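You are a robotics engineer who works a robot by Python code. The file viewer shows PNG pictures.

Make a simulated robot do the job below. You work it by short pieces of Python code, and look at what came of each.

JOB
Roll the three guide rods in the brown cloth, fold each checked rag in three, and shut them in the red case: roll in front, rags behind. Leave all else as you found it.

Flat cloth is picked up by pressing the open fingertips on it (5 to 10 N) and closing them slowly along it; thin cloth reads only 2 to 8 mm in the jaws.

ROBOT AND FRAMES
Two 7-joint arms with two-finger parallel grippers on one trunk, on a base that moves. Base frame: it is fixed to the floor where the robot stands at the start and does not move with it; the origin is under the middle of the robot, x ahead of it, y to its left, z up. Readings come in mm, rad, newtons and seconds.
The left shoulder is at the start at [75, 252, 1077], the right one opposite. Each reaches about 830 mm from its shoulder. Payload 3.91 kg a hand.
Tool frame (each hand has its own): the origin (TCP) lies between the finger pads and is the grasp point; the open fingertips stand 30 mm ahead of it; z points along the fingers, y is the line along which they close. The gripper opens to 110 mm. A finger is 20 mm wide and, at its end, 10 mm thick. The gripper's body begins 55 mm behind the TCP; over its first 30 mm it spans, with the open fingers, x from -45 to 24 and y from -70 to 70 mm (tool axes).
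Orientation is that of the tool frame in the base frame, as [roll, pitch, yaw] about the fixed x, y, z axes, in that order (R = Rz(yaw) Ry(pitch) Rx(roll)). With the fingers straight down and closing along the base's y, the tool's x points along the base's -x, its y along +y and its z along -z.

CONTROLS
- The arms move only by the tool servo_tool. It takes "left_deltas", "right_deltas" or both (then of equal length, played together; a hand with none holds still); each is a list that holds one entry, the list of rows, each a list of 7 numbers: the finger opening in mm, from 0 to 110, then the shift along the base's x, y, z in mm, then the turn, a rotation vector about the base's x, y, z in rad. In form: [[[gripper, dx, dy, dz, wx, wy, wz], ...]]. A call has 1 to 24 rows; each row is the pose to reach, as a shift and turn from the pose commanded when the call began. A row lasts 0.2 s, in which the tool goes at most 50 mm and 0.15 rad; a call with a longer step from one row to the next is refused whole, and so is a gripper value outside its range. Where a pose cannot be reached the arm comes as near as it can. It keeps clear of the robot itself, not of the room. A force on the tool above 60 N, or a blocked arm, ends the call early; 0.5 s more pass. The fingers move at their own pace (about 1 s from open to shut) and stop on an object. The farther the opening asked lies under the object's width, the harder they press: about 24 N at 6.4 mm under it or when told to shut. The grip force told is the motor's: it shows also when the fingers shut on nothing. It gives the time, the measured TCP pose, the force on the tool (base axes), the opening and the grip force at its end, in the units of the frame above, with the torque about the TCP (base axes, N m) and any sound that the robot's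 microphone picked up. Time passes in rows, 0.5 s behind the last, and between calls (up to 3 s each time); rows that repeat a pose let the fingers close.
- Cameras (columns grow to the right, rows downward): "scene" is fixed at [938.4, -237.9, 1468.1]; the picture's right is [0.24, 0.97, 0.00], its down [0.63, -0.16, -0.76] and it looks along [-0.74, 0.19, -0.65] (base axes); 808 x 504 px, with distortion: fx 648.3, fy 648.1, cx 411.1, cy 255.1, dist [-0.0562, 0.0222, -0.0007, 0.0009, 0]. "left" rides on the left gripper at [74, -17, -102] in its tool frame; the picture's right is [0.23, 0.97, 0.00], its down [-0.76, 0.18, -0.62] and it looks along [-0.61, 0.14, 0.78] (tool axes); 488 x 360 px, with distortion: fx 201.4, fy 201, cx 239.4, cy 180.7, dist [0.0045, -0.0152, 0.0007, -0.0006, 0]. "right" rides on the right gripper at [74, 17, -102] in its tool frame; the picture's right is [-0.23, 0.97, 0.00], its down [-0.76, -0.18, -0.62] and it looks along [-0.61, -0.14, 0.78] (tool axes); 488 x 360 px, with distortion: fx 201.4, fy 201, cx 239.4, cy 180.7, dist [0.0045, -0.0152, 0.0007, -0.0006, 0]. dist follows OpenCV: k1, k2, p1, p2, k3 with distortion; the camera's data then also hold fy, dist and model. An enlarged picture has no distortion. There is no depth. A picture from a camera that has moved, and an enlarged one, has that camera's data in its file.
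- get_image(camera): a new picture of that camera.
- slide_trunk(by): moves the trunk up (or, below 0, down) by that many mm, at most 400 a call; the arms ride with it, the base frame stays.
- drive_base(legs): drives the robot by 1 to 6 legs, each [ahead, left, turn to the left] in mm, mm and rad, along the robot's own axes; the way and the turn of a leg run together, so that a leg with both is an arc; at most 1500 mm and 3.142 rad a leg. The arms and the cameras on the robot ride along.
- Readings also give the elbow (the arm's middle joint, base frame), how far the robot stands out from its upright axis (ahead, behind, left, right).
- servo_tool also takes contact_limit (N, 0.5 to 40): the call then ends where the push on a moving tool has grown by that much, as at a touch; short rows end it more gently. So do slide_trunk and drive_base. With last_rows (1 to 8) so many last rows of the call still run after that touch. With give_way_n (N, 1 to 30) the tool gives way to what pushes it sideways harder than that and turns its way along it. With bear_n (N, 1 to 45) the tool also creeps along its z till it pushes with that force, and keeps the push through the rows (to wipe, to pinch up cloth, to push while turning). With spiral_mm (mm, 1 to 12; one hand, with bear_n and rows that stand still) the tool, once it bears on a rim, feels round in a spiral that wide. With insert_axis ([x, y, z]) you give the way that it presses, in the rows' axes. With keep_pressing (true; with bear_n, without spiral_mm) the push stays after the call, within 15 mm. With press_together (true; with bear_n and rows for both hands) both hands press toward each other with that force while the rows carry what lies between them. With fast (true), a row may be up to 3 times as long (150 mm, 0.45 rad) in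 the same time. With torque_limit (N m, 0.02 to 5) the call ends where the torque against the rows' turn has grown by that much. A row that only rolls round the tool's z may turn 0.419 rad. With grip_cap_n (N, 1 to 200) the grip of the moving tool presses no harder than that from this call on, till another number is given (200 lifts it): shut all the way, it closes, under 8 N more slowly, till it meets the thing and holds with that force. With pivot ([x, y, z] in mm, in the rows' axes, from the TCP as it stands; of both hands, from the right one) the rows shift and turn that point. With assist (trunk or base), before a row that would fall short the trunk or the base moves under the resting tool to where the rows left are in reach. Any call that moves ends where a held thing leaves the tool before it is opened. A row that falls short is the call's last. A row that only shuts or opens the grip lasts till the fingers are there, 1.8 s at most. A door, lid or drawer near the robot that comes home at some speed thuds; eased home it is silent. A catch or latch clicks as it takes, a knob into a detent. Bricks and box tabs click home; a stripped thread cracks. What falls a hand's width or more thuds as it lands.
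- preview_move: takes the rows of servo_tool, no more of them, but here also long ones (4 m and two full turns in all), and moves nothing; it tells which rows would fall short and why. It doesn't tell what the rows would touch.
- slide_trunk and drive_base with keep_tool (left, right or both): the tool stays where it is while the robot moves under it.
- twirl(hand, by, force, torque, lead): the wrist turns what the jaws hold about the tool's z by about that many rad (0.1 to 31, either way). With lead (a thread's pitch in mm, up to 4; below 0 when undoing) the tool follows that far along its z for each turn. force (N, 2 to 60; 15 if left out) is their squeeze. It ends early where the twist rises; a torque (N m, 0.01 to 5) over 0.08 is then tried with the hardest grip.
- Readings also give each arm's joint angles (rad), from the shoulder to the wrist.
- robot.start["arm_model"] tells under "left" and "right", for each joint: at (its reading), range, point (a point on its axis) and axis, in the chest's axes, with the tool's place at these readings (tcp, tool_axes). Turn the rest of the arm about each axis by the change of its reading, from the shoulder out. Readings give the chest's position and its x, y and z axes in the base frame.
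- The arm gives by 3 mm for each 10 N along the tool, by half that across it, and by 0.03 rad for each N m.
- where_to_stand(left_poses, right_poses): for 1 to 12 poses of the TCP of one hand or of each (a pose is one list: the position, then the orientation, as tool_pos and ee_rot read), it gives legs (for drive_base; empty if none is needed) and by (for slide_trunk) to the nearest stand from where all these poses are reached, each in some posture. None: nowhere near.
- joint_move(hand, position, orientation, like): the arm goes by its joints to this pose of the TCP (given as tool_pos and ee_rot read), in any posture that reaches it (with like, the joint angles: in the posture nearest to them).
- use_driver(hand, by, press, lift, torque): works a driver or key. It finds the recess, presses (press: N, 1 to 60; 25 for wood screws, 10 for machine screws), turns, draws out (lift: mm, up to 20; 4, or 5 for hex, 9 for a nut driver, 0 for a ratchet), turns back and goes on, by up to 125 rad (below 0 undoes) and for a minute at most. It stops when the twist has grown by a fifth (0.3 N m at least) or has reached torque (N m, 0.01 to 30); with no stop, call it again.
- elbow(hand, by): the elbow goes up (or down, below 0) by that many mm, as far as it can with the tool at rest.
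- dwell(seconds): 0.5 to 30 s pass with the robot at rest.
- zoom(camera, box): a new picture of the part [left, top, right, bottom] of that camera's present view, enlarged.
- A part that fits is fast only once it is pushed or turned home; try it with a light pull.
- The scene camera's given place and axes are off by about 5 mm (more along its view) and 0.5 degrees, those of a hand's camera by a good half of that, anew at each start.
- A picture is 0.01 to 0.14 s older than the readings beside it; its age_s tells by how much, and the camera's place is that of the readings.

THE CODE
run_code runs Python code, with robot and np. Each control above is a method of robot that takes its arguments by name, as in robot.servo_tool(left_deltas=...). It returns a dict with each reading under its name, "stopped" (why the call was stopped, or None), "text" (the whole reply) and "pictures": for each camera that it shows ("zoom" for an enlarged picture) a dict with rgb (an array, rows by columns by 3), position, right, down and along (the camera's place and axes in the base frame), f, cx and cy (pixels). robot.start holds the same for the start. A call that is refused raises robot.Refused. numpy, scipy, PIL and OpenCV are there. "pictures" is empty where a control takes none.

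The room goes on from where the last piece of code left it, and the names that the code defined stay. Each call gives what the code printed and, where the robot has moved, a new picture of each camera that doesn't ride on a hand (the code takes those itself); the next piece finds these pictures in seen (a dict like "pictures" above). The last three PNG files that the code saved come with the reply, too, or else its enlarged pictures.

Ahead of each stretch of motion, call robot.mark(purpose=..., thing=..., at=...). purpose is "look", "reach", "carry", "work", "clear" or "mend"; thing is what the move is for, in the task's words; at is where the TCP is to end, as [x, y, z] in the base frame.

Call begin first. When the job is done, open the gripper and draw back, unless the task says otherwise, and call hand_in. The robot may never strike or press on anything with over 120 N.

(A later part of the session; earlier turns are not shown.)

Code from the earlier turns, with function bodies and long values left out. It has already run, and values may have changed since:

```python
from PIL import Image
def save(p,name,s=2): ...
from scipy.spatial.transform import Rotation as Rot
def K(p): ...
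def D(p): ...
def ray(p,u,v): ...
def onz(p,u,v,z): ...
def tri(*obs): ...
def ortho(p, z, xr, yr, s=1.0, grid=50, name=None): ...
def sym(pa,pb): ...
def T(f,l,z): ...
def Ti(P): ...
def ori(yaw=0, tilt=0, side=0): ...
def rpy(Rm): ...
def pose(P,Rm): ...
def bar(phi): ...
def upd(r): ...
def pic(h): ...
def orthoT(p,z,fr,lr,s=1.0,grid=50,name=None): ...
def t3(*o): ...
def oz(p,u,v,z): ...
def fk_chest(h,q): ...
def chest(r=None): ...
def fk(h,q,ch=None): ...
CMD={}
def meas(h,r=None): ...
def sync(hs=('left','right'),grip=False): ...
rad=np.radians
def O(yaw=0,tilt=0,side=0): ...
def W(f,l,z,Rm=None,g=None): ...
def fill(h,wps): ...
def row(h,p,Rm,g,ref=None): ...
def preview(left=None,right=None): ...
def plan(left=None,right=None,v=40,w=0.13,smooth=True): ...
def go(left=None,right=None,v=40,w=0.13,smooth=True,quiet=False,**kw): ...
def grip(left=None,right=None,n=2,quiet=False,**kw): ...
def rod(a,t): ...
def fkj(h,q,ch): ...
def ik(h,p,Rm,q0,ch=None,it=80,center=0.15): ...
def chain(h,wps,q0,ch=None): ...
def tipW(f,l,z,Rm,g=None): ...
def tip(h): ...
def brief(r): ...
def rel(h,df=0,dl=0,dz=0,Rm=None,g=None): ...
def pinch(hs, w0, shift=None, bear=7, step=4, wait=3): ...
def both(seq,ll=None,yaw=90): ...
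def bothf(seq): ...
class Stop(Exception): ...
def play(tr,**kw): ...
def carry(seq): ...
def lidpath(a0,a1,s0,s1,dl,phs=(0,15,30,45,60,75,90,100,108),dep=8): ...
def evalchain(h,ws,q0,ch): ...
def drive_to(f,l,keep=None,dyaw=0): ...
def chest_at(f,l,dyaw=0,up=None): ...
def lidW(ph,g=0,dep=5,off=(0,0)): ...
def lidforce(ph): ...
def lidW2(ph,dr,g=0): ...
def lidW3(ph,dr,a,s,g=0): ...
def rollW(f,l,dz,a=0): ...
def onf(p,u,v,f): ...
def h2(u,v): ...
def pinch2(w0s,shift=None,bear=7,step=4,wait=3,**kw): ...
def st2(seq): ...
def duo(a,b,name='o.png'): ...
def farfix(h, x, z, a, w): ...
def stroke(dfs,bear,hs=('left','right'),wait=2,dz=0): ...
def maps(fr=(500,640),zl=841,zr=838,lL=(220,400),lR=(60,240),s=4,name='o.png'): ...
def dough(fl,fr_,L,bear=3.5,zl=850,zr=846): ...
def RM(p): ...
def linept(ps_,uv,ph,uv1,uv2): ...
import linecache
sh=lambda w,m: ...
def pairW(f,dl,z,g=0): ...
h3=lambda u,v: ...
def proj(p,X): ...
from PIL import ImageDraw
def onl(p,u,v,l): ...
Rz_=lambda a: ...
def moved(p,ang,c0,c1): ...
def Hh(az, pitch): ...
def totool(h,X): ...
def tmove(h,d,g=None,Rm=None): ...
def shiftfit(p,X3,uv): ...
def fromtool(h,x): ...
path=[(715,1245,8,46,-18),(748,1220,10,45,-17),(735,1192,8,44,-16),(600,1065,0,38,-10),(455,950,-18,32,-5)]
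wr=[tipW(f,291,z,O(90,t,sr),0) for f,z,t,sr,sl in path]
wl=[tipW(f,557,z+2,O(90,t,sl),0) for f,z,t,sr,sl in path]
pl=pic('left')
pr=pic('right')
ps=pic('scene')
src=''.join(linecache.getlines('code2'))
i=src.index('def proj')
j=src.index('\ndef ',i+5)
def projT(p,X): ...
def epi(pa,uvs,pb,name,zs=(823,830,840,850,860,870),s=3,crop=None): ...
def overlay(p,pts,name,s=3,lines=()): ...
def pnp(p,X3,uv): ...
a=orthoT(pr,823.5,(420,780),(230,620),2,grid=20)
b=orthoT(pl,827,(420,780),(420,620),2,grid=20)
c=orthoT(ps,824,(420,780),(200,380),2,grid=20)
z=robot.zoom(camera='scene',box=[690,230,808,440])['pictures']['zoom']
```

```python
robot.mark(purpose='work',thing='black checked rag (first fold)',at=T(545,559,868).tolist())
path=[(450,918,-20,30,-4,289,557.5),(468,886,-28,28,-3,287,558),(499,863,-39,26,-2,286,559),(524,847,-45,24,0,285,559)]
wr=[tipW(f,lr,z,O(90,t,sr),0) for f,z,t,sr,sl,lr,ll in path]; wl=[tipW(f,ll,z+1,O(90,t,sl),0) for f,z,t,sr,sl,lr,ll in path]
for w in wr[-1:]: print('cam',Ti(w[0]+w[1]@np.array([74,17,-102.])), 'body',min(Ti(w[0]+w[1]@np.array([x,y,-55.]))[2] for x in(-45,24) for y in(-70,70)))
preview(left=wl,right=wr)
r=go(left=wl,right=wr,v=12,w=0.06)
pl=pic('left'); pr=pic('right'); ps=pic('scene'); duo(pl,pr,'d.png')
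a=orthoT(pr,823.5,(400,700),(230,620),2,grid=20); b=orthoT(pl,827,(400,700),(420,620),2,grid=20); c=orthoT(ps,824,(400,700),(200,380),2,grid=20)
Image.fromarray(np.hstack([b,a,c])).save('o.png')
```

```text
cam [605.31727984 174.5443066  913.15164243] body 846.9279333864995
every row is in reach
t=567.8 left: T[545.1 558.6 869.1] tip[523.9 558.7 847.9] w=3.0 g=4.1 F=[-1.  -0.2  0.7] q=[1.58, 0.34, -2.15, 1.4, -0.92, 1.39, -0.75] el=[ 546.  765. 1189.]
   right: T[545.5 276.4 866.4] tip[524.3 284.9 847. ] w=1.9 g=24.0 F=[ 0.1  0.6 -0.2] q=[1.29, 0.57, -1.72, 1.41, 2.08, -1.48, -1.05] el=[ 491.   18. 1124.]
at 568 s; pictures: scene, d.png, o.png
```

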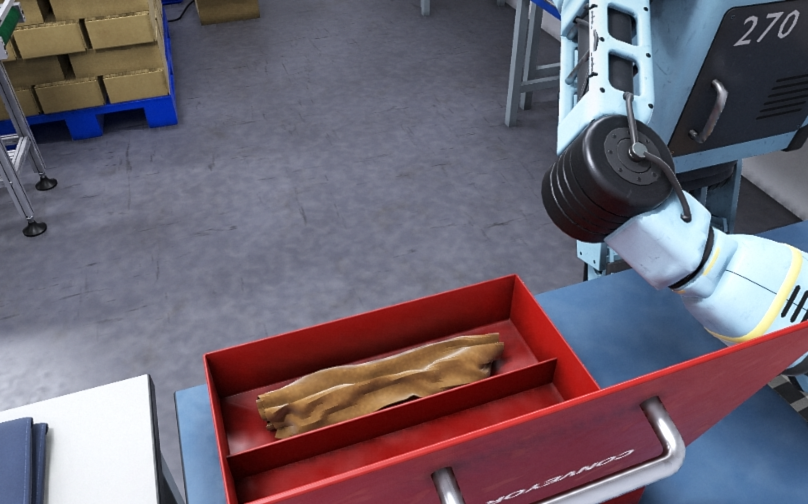

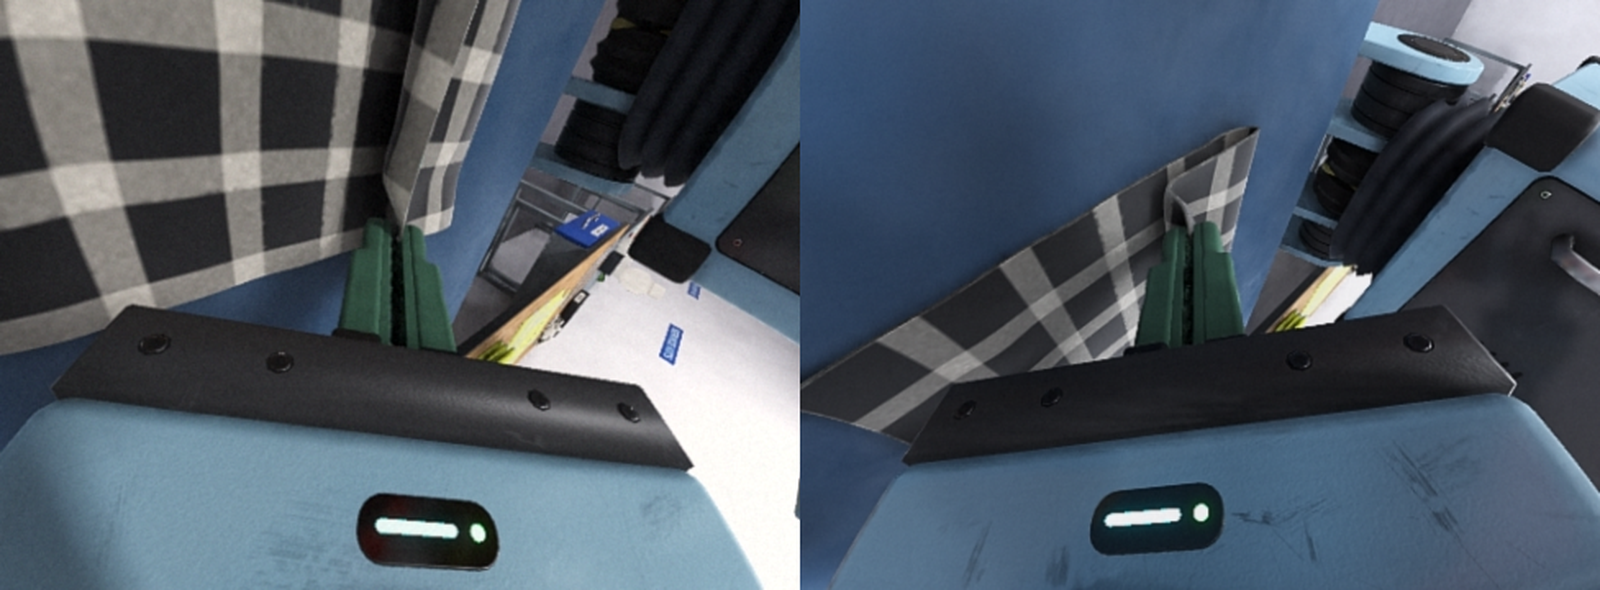

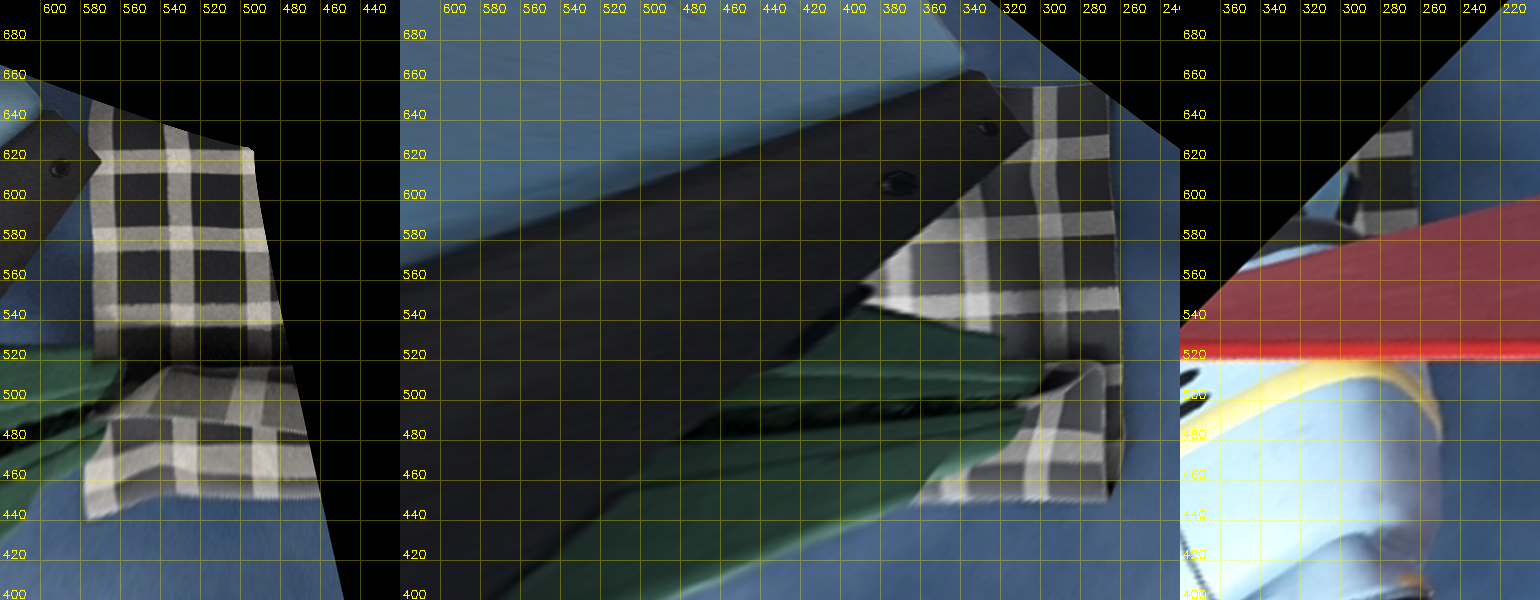

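```python
zr=robot.zoom(camera='right',box=[190,60,300,160])['pictures']['zoom']; zl=robot.zoom(camera='left',box=[195,30,325,160])['pictures']['zoom']
save(zr,'zr.png',3); save(zl,'zl.png',3)
```

```text
at 568 s; pictures: zr.png, zl.png
```

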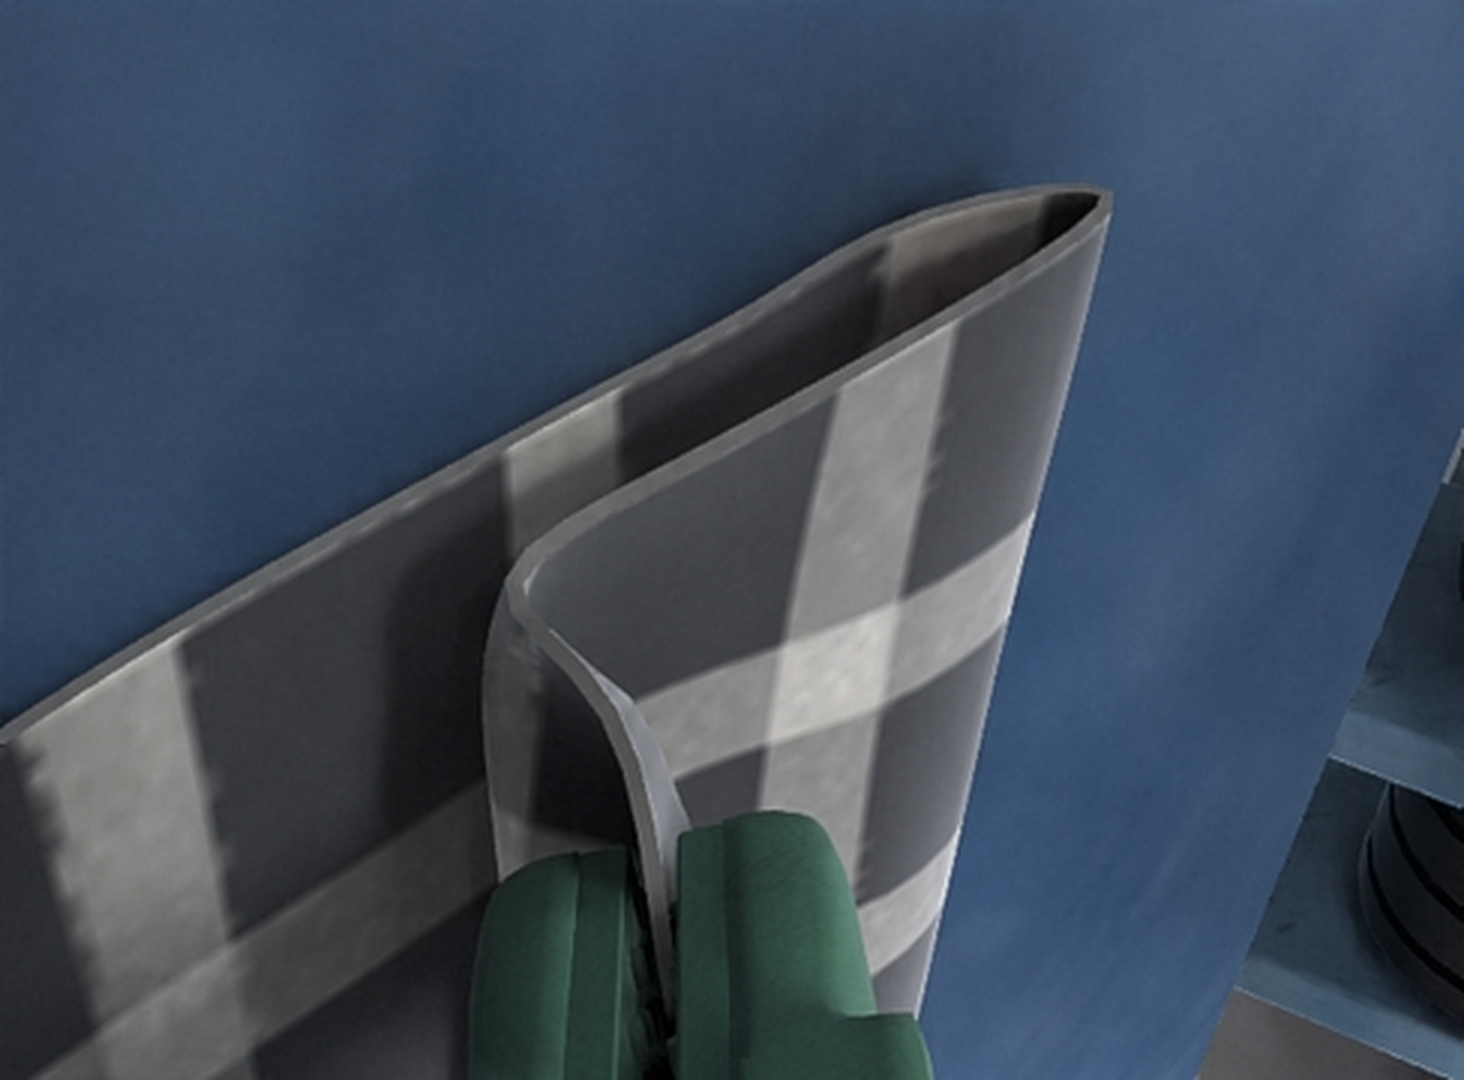

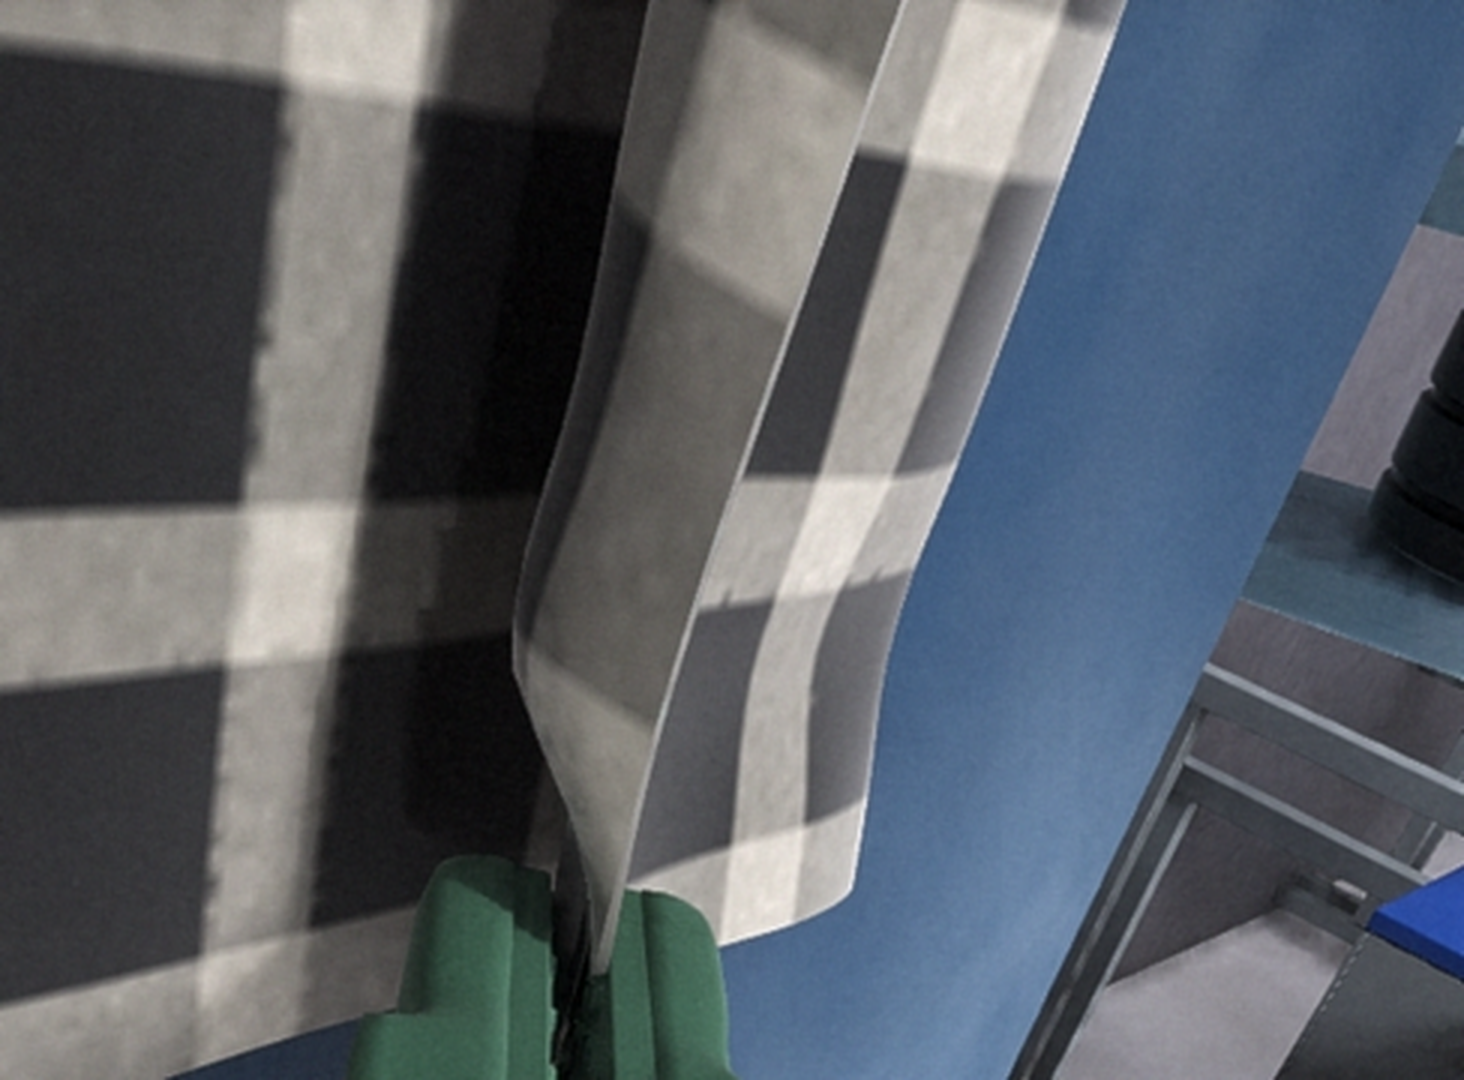

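```python
r=go(left=[tipW(540,560,846,O(90,-47,0),0),tipW(552,561,841,O(90,-50,0),0)],right=[tipW(540,282,845,O(90,-47,22),0),tipW(553,280,840,O(90,-50,20),0)],v=8,w=0.05)
zr=robot.zoom(camera='right',box=[170,50,320,170])['pictures']['zoom']; zl=robot.zoom(camera='left',box=[175,30,335,160])['pictures']['zoom']
duo(zl,zr,'d.png')
```

```text
t=569.2 left: T[574.6 559.9 860.4] tip[551.7 559.7 841.1] w=3.0 g=4.1 F=[-1.1 -2.2  0.9] q=[1.5, 0.26, -2.13, 1.13, -0.86, 1.55, -0.89] el=[ 546.  738. 1166.]
   right: T[576.6 273.5 858.8] tip[553.6 280.2 840.7] w=1.9 g=23.7 F=[ 0.2  2.6 -0.2] q=[1.3, 0.43, -1.74, 1.13, 2.12, -1.64, -1.12] el=[ 510.   61. 1119.]
at 569 s; pictures: scene, d.png
```

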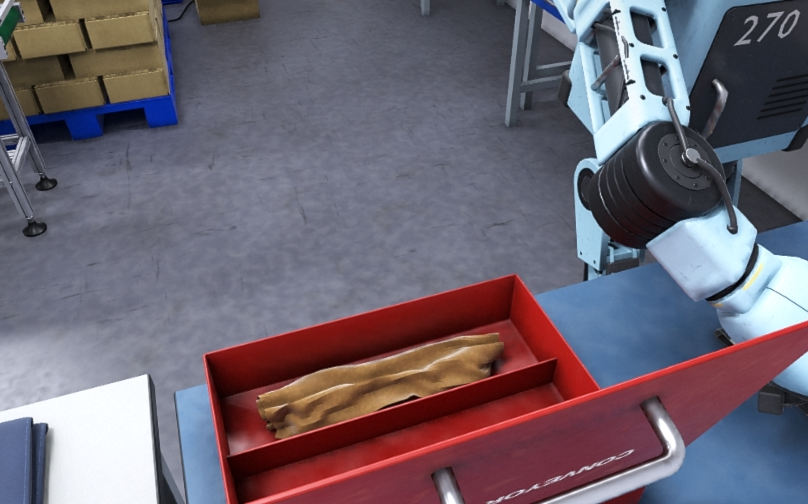

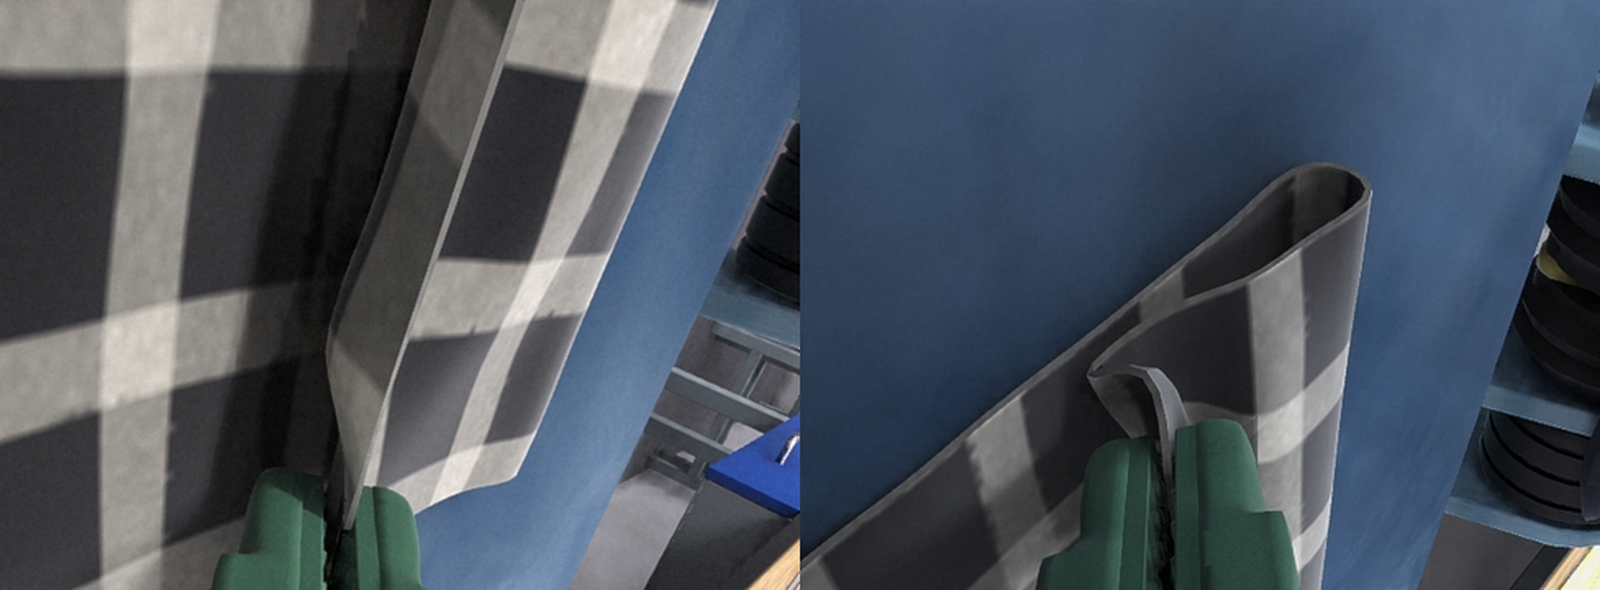

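```python
pl=pic('left'); pr=pic('right'); ps=pic('scene')
a=orthoT(pr,823.5,(420,720),(230,400),3,grid=10); b=orthoT(pl,827,(420,720),(470,620),3,grid=10); c=orthoT(ps,824,(420,720),(200,330),3,grid=10)
Image.fromarray(np.hstack([b,a,c])).save('o.png')
```

```text
at 569 s; pictures: o.png
```

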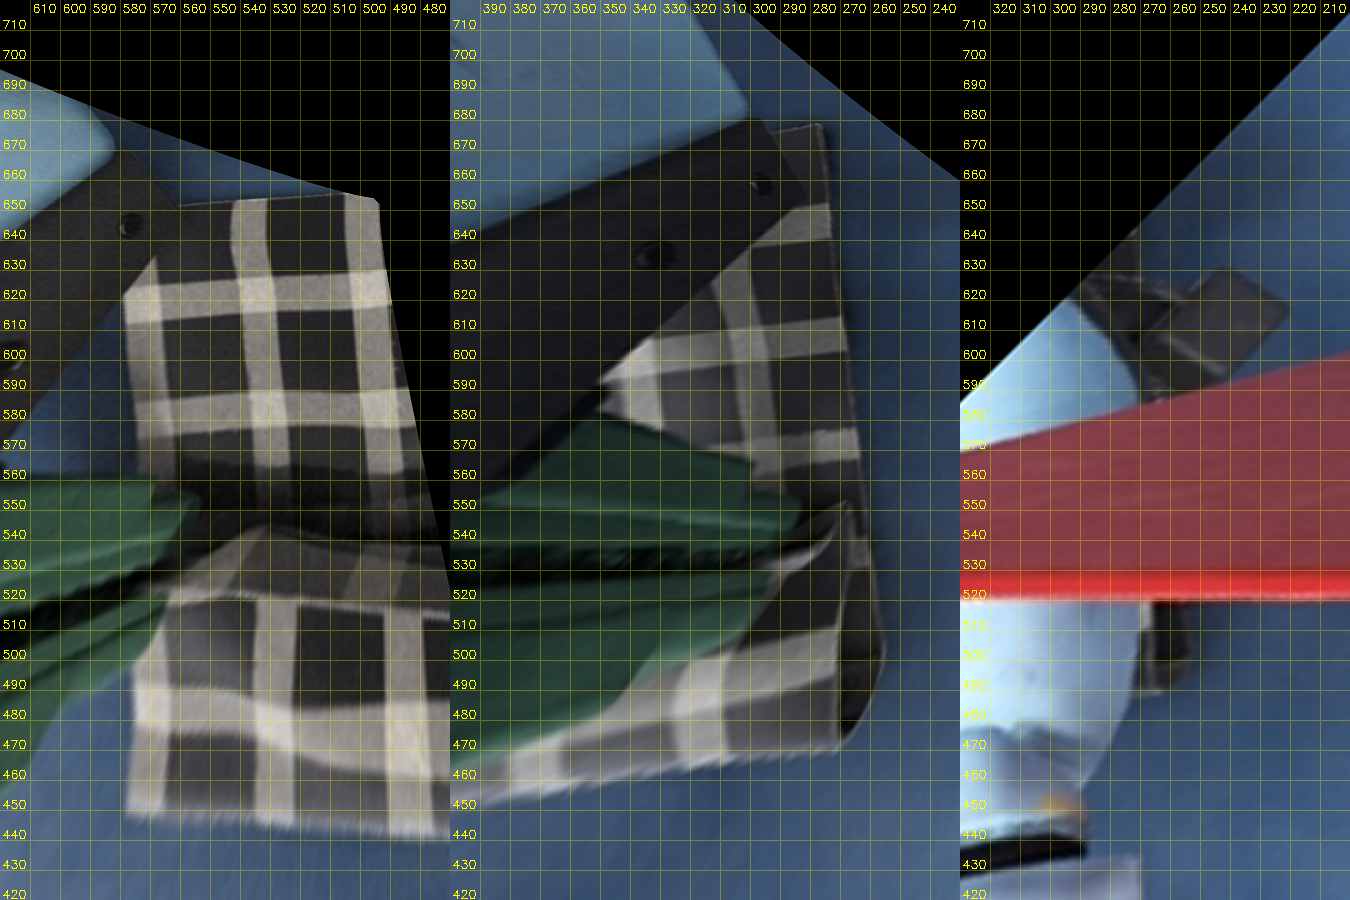

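```python
robot.mark(purpose='reach',thing='far corners of the black checked rag',at=T(640,565,856).tolist())
r=play({'left':[tipW(553,560,843,O(90,-50,0),14),tipW(554,560,845,O(90,-50,0),14)],'right':[tipW(554,281,843,O(90,-50,20),14),tipW(555,281,845,O(90,-50,20),14)]})
r=go(left=[tipW(582,561,848,O(90,-48,0),14),tipW(610,562,885,O(90,-25,0),26),tipW(625,562,905,O(90,0,0),26)],
     right=[tipW(585,280,848,O(90,-48,18),14),tipW(625,284,885,O(90,-25,10),26),tipW(650,290,905,O(90,0,0),26)],v=[10,20,20])
pl=pic('left'); pr=pic('right'); duo(pl,pr,'d.png')
a=orthoT(pr,823.5,(420,720),(230,600),2.5,grid=20); b=orthoT(pl,827,(420,720),(470,620),2.5,grid=20)
Image.fromarray(np.hstack([b,a])).save('o.png')
```

```text
t=572.4 left: T[624.9 561.2 935. ] tip[625.1 561.2 905. ] w=26.2 g=0.0 F=[-1.   0.4  1.2] q=[1.9, 0.48, -2.19, 1.86, -1.58, 1.01, -0.22] el=[ 536.  808. 1288.]
   right: T[649.9 289.7 935.1] tip[650.1 289.8 905.1] w=25.9 g=0.1 F=[ 0.6  0.  -0.4] q=[1.68, 0.54, -1.89, 1.75, 1.46, -1.23, -0.34] el=[ 524.   26. 1229.]
at 572 s; pictures: scene, d.png, o.png
```

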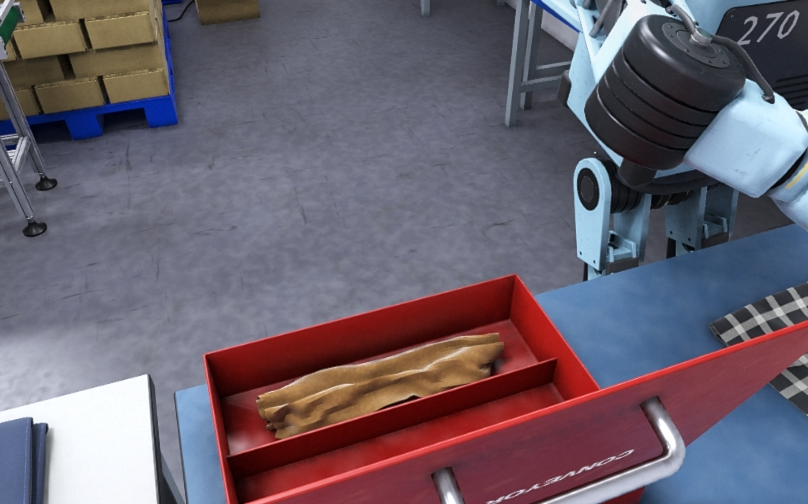

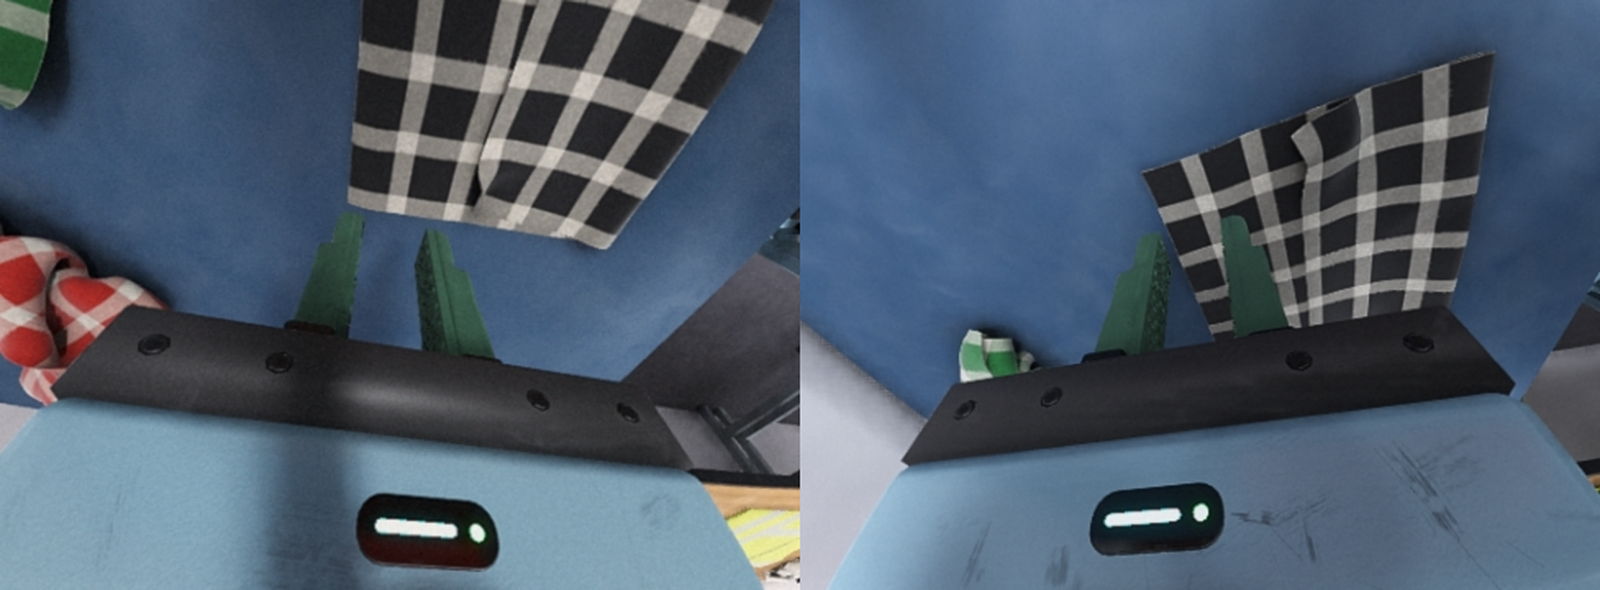

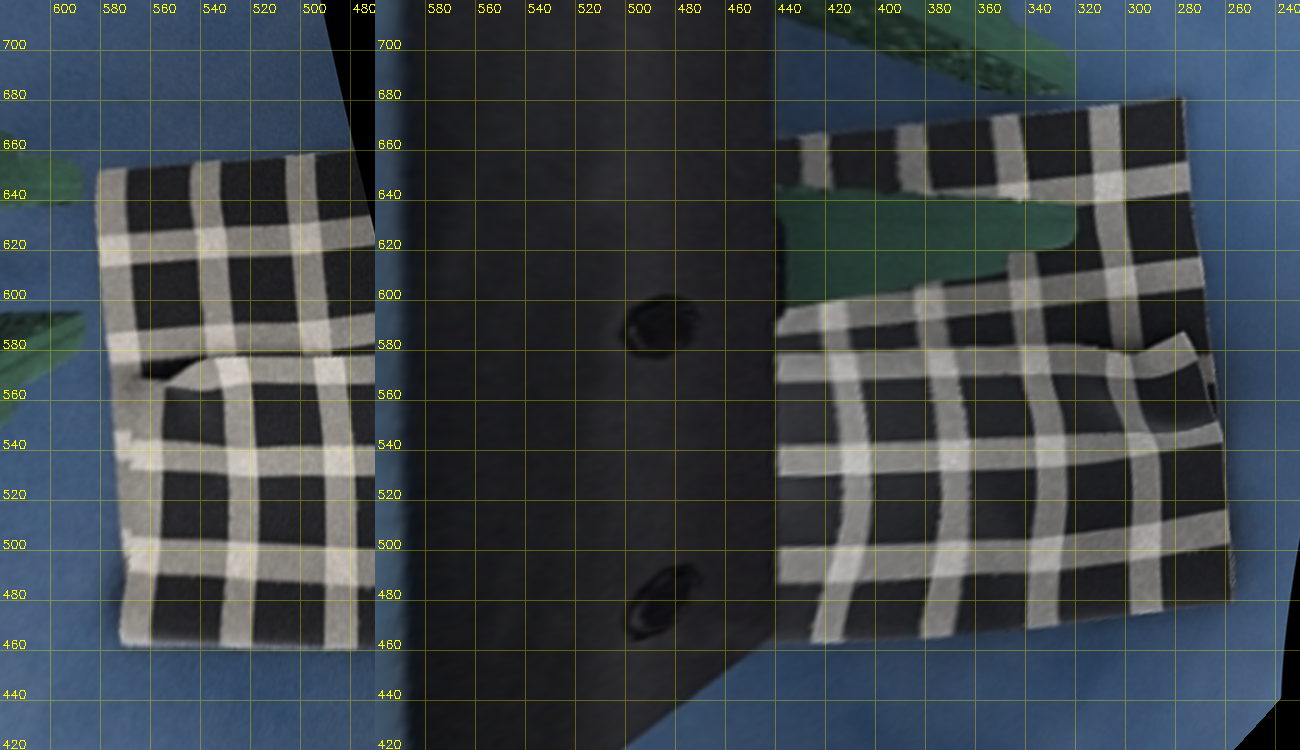

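```python
robot.mark(purpose='mend',thing='first flap of the black rag, too long',at=T(547,523,858).tolist())
RA=O(95.4,-1.5,0)
r=go(left=[tipW(575,535,860,RA,60),tipW(562,525,838,RA,60),tipW(562,525,831,RA,60)],right=[tipW(580,318,860,RA,60),tipW(570,325,835,RA,60),tipW(570,325,828,RA,60)],v=[25,18,7],quiet=True)
r=play({h:[CMD[h]]*4 for h in ('left','right')},bear_n=4,keep_pressing=True); brief(r)
for h in ('left','right'): print(h,Ti(r[h+'_moment']).round(3),r.get(h+'_mean force'))
pl=pic('left'); pr=pic('right'); duo(pl,pr,'d.png')
```

```text
t=575.4 left: T[562.4 524.3 857.8] tip[561.6 524.3 827.8] w=60.2 g=0.0 F=[-0.8  0.2  1.1] q=[1.69, 0.38, -2.19, 1.88, -1.8, 0.98, 0.11] el=[ 547.  776. 1225.]
   right: T[571.  324.5 852.8] tip[570.3 324.5 822.8] w=59.7 g=0.2 F=[-0.5 -0.8  5.3] q=[1.52, 0.45, -1.99, 1.84, 1.25, -1.14, -0.18] el=[ 527.   52. 1179.]
left [-0.022 -0.118  0.02 ] [-0.75, 0.18, 1.09]
right [-0.067 -0.164 -0.03 ] [0.08, -0.06, 0.93]
at 575 s; pictures: scene, d.png
```

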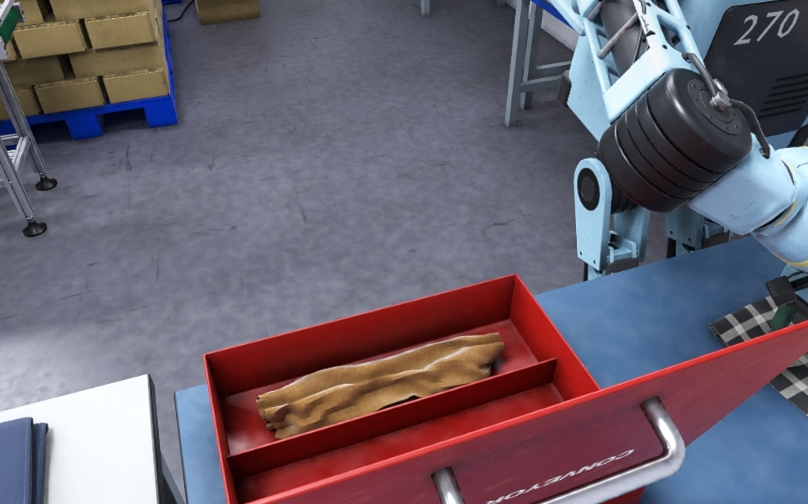

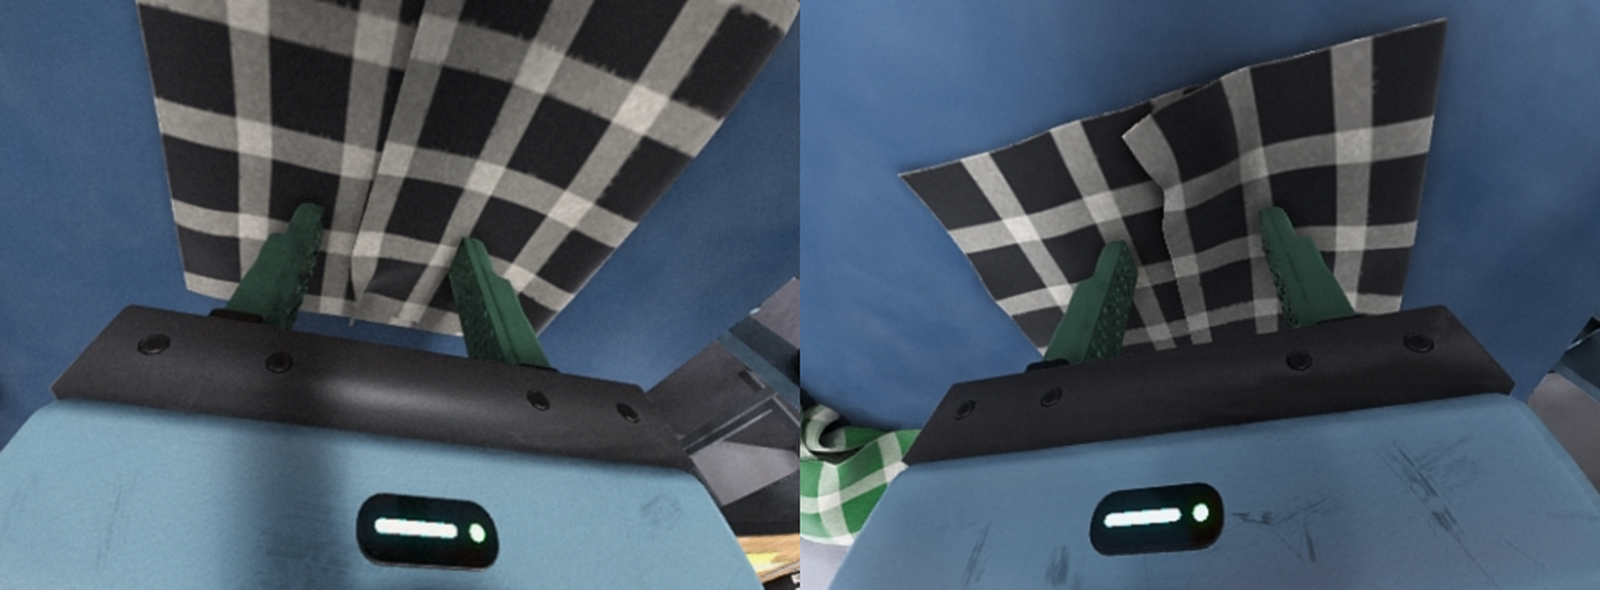

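```python
tr={'left':[tipW(562,524.5,826.5,O(95.4,-0.8,0),60)]*5,'right':[tipW(570,324.5,823,O(95.4,-0.3,0),60)]*5}
r=play(tr,bear_n=5,keep_pressing=True); brief(r)
for h in ('left','right'): print(h,Ti(r[h+'_moment']).round(3),r.get(h+'_mean force'))
```

```text
t=576.6 left: T[562.9 524.6 856.2] tip[562.6 524.5 826.2] w=60.2 g=0.1 F=[-1.  -0.1  4.1] q=[1.68, 0.38, -2.2, 1.89, -1.83, 0.98, 0.13] el=[ 547.  777. 1224.]
   right: T[570.6 324.9 852.3] tip[570.4 324.8 822.3] w=59.9 g=0.1 F=[ 1.2 -0.   4.8] q=[1.52, 0.45, -2.0, 1.85, 1.23, -1.14, -0.16] el=[ 527.   52. 1179.]
left [-0.043 -0.217  0.01 ] [-0.67, -0.13, 3.53]
right [-0.01  -0.099 -0.01 ] [0.25, -0.26, 4.19]
at 577 s; pictures: scene
```

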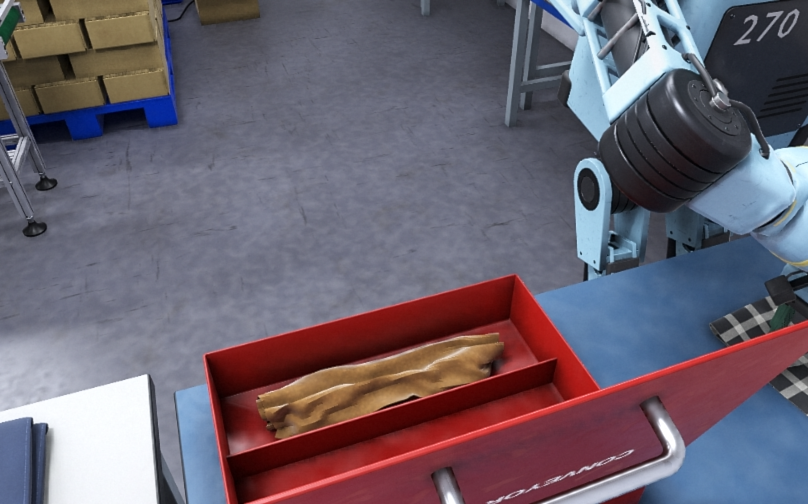

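```python
u=np.array([np.cos(rad(5.4)),np.sin(rad(5.4))])
wsl=[60,60,60,64,68,72,76,80,84,88,92,92]; wsr=[60,60,60,60,64,64,68,68,72,72,76,76]
tr={'left':[tipW(562.3-u[0]*(w-60)/2,524.5-u[1]*(w-60)/2,826.0,O(95.4,0.4,0),float(w)) for w in wsl],
    'right':[tipW(570.2-u[0]*(w-60)/2,324.7-u[1]*(w-60)/2,822.3,O(95.4,-0.2,0),float(w)) for w in wsr]}
r=play(tr,bear_n=5); brief(r)
for h in ('left','right'): print(h,Ti(r[h+'_moment']).round(3))
pl=pic('left'); pr=pic('right'); duo(pl,pr,'d.png')
a=orthoT(pr,823.5,(420,720),(230,400),3,grid=10); b=orthoT(pl,827,(420,720),(440,620),3,grid=10)
Image.fromarray(np.hstack([b,a])).save('o.png')
```

```text
t=579.2 left: T[546.6 523.3 856. ] tip[546.6 523.3 826. ] w=92.1 g=0.0 F=[0.4 0.5 6.3] q=[1.68, 0.38, -2.2, 1.94, -1.89, 0.99, 0.21] el=[ 547.  777. 1222.]
   right: T[562.8 323.8 852.3] tip[562.7 323.8 822.3] w=75.9 g=0.1 F=[1.6 0.3 4.2] q=[1.52, 0.46, -2.0, 1.88, 1.21, -1.15, -0.13] el=[ 526.   48. 1178.]
left [-0.04  -0.096  0.02 ]
right [-0.02   0.103  0.01 ]
at 579 s; pictures: scene, d.png, o.png
```

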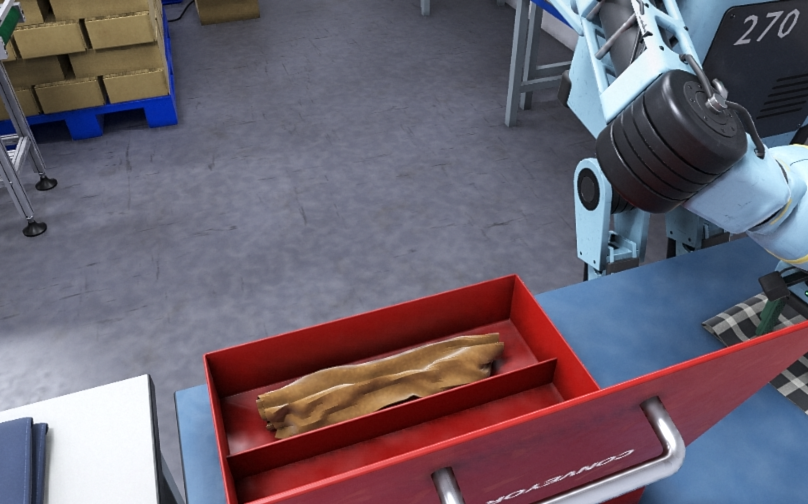

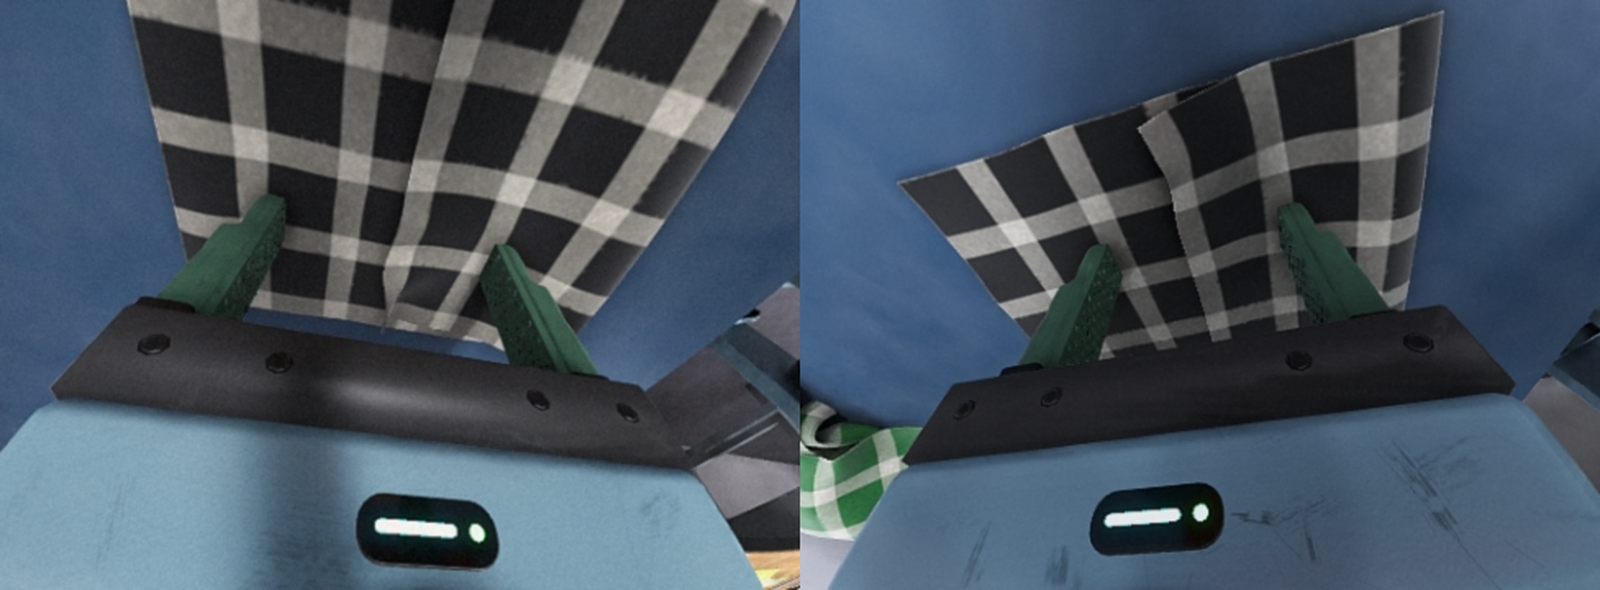

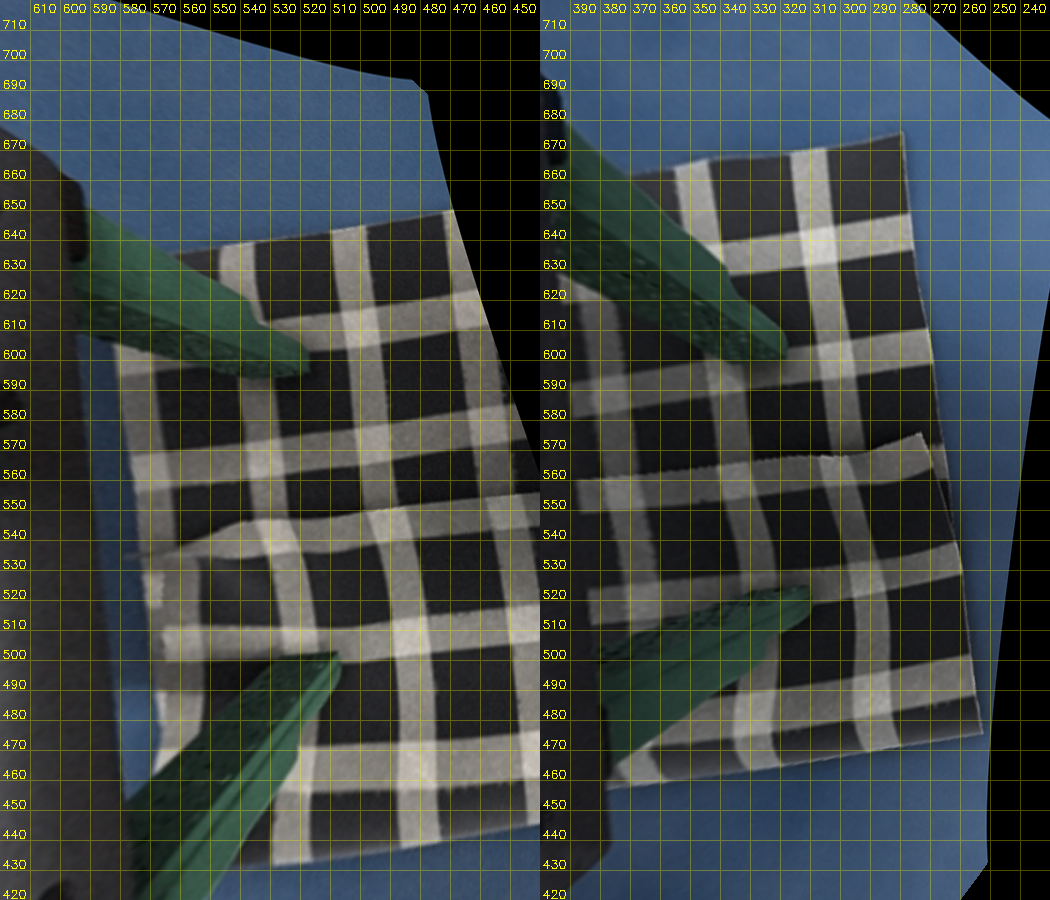

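```python
robot.mark(purpose='reach',thing='far corners of the black checked rag',at=T(618,570,856).tolist())
RA=O(98,-0.5,0); RB=O(98,0.2,0)
r=go(left=[tipW(547,523.5,842,O(95.4,0.4,0),92),tipW(590,552,858,RB,50),tipW(618,570,848,RB,24)],right=[tipW(563,324,839,O(95.4,-0.2,0),76),tipW(625,303,856,RA,45),tipW(659,290.5,845,RA,24)],v=[12,22,14])
pl=pic('left'); pr=pic('right'); duo(pl,pr,'d.png')
a=orthoT(pr,823.5,(600,700),(250,350),6,grid=10); b=orthoT(pl,827,(570,670),(520,620),6,grid=10)
Image.fromarray(np.hstack([b,a])).save('o.png')
```

```text
t=581.2 left: T[617.3 569.9 876.6] tip[617.5 569.8 846.6] w=24.0 g=0.2 F=[-0.7 -0.   1.3] q=[1.73, 0.5, -2.17, 1.81, -1.74, 0.99, -0.06] el=[ 535.  813. 1239.]
   right: T[658.9 289.7 872. ] tip[658.7 289.8 842. ] w=24.3 g=0.1 F=[ 0.4 -0.  -0.5] q=[1.57, 0.48, -1.94, 1.61, 1.41, -1.14, -0.53] el=[ 528.   44. 1195.]
at 581 s; pictures: scene, d.png, o.png
```

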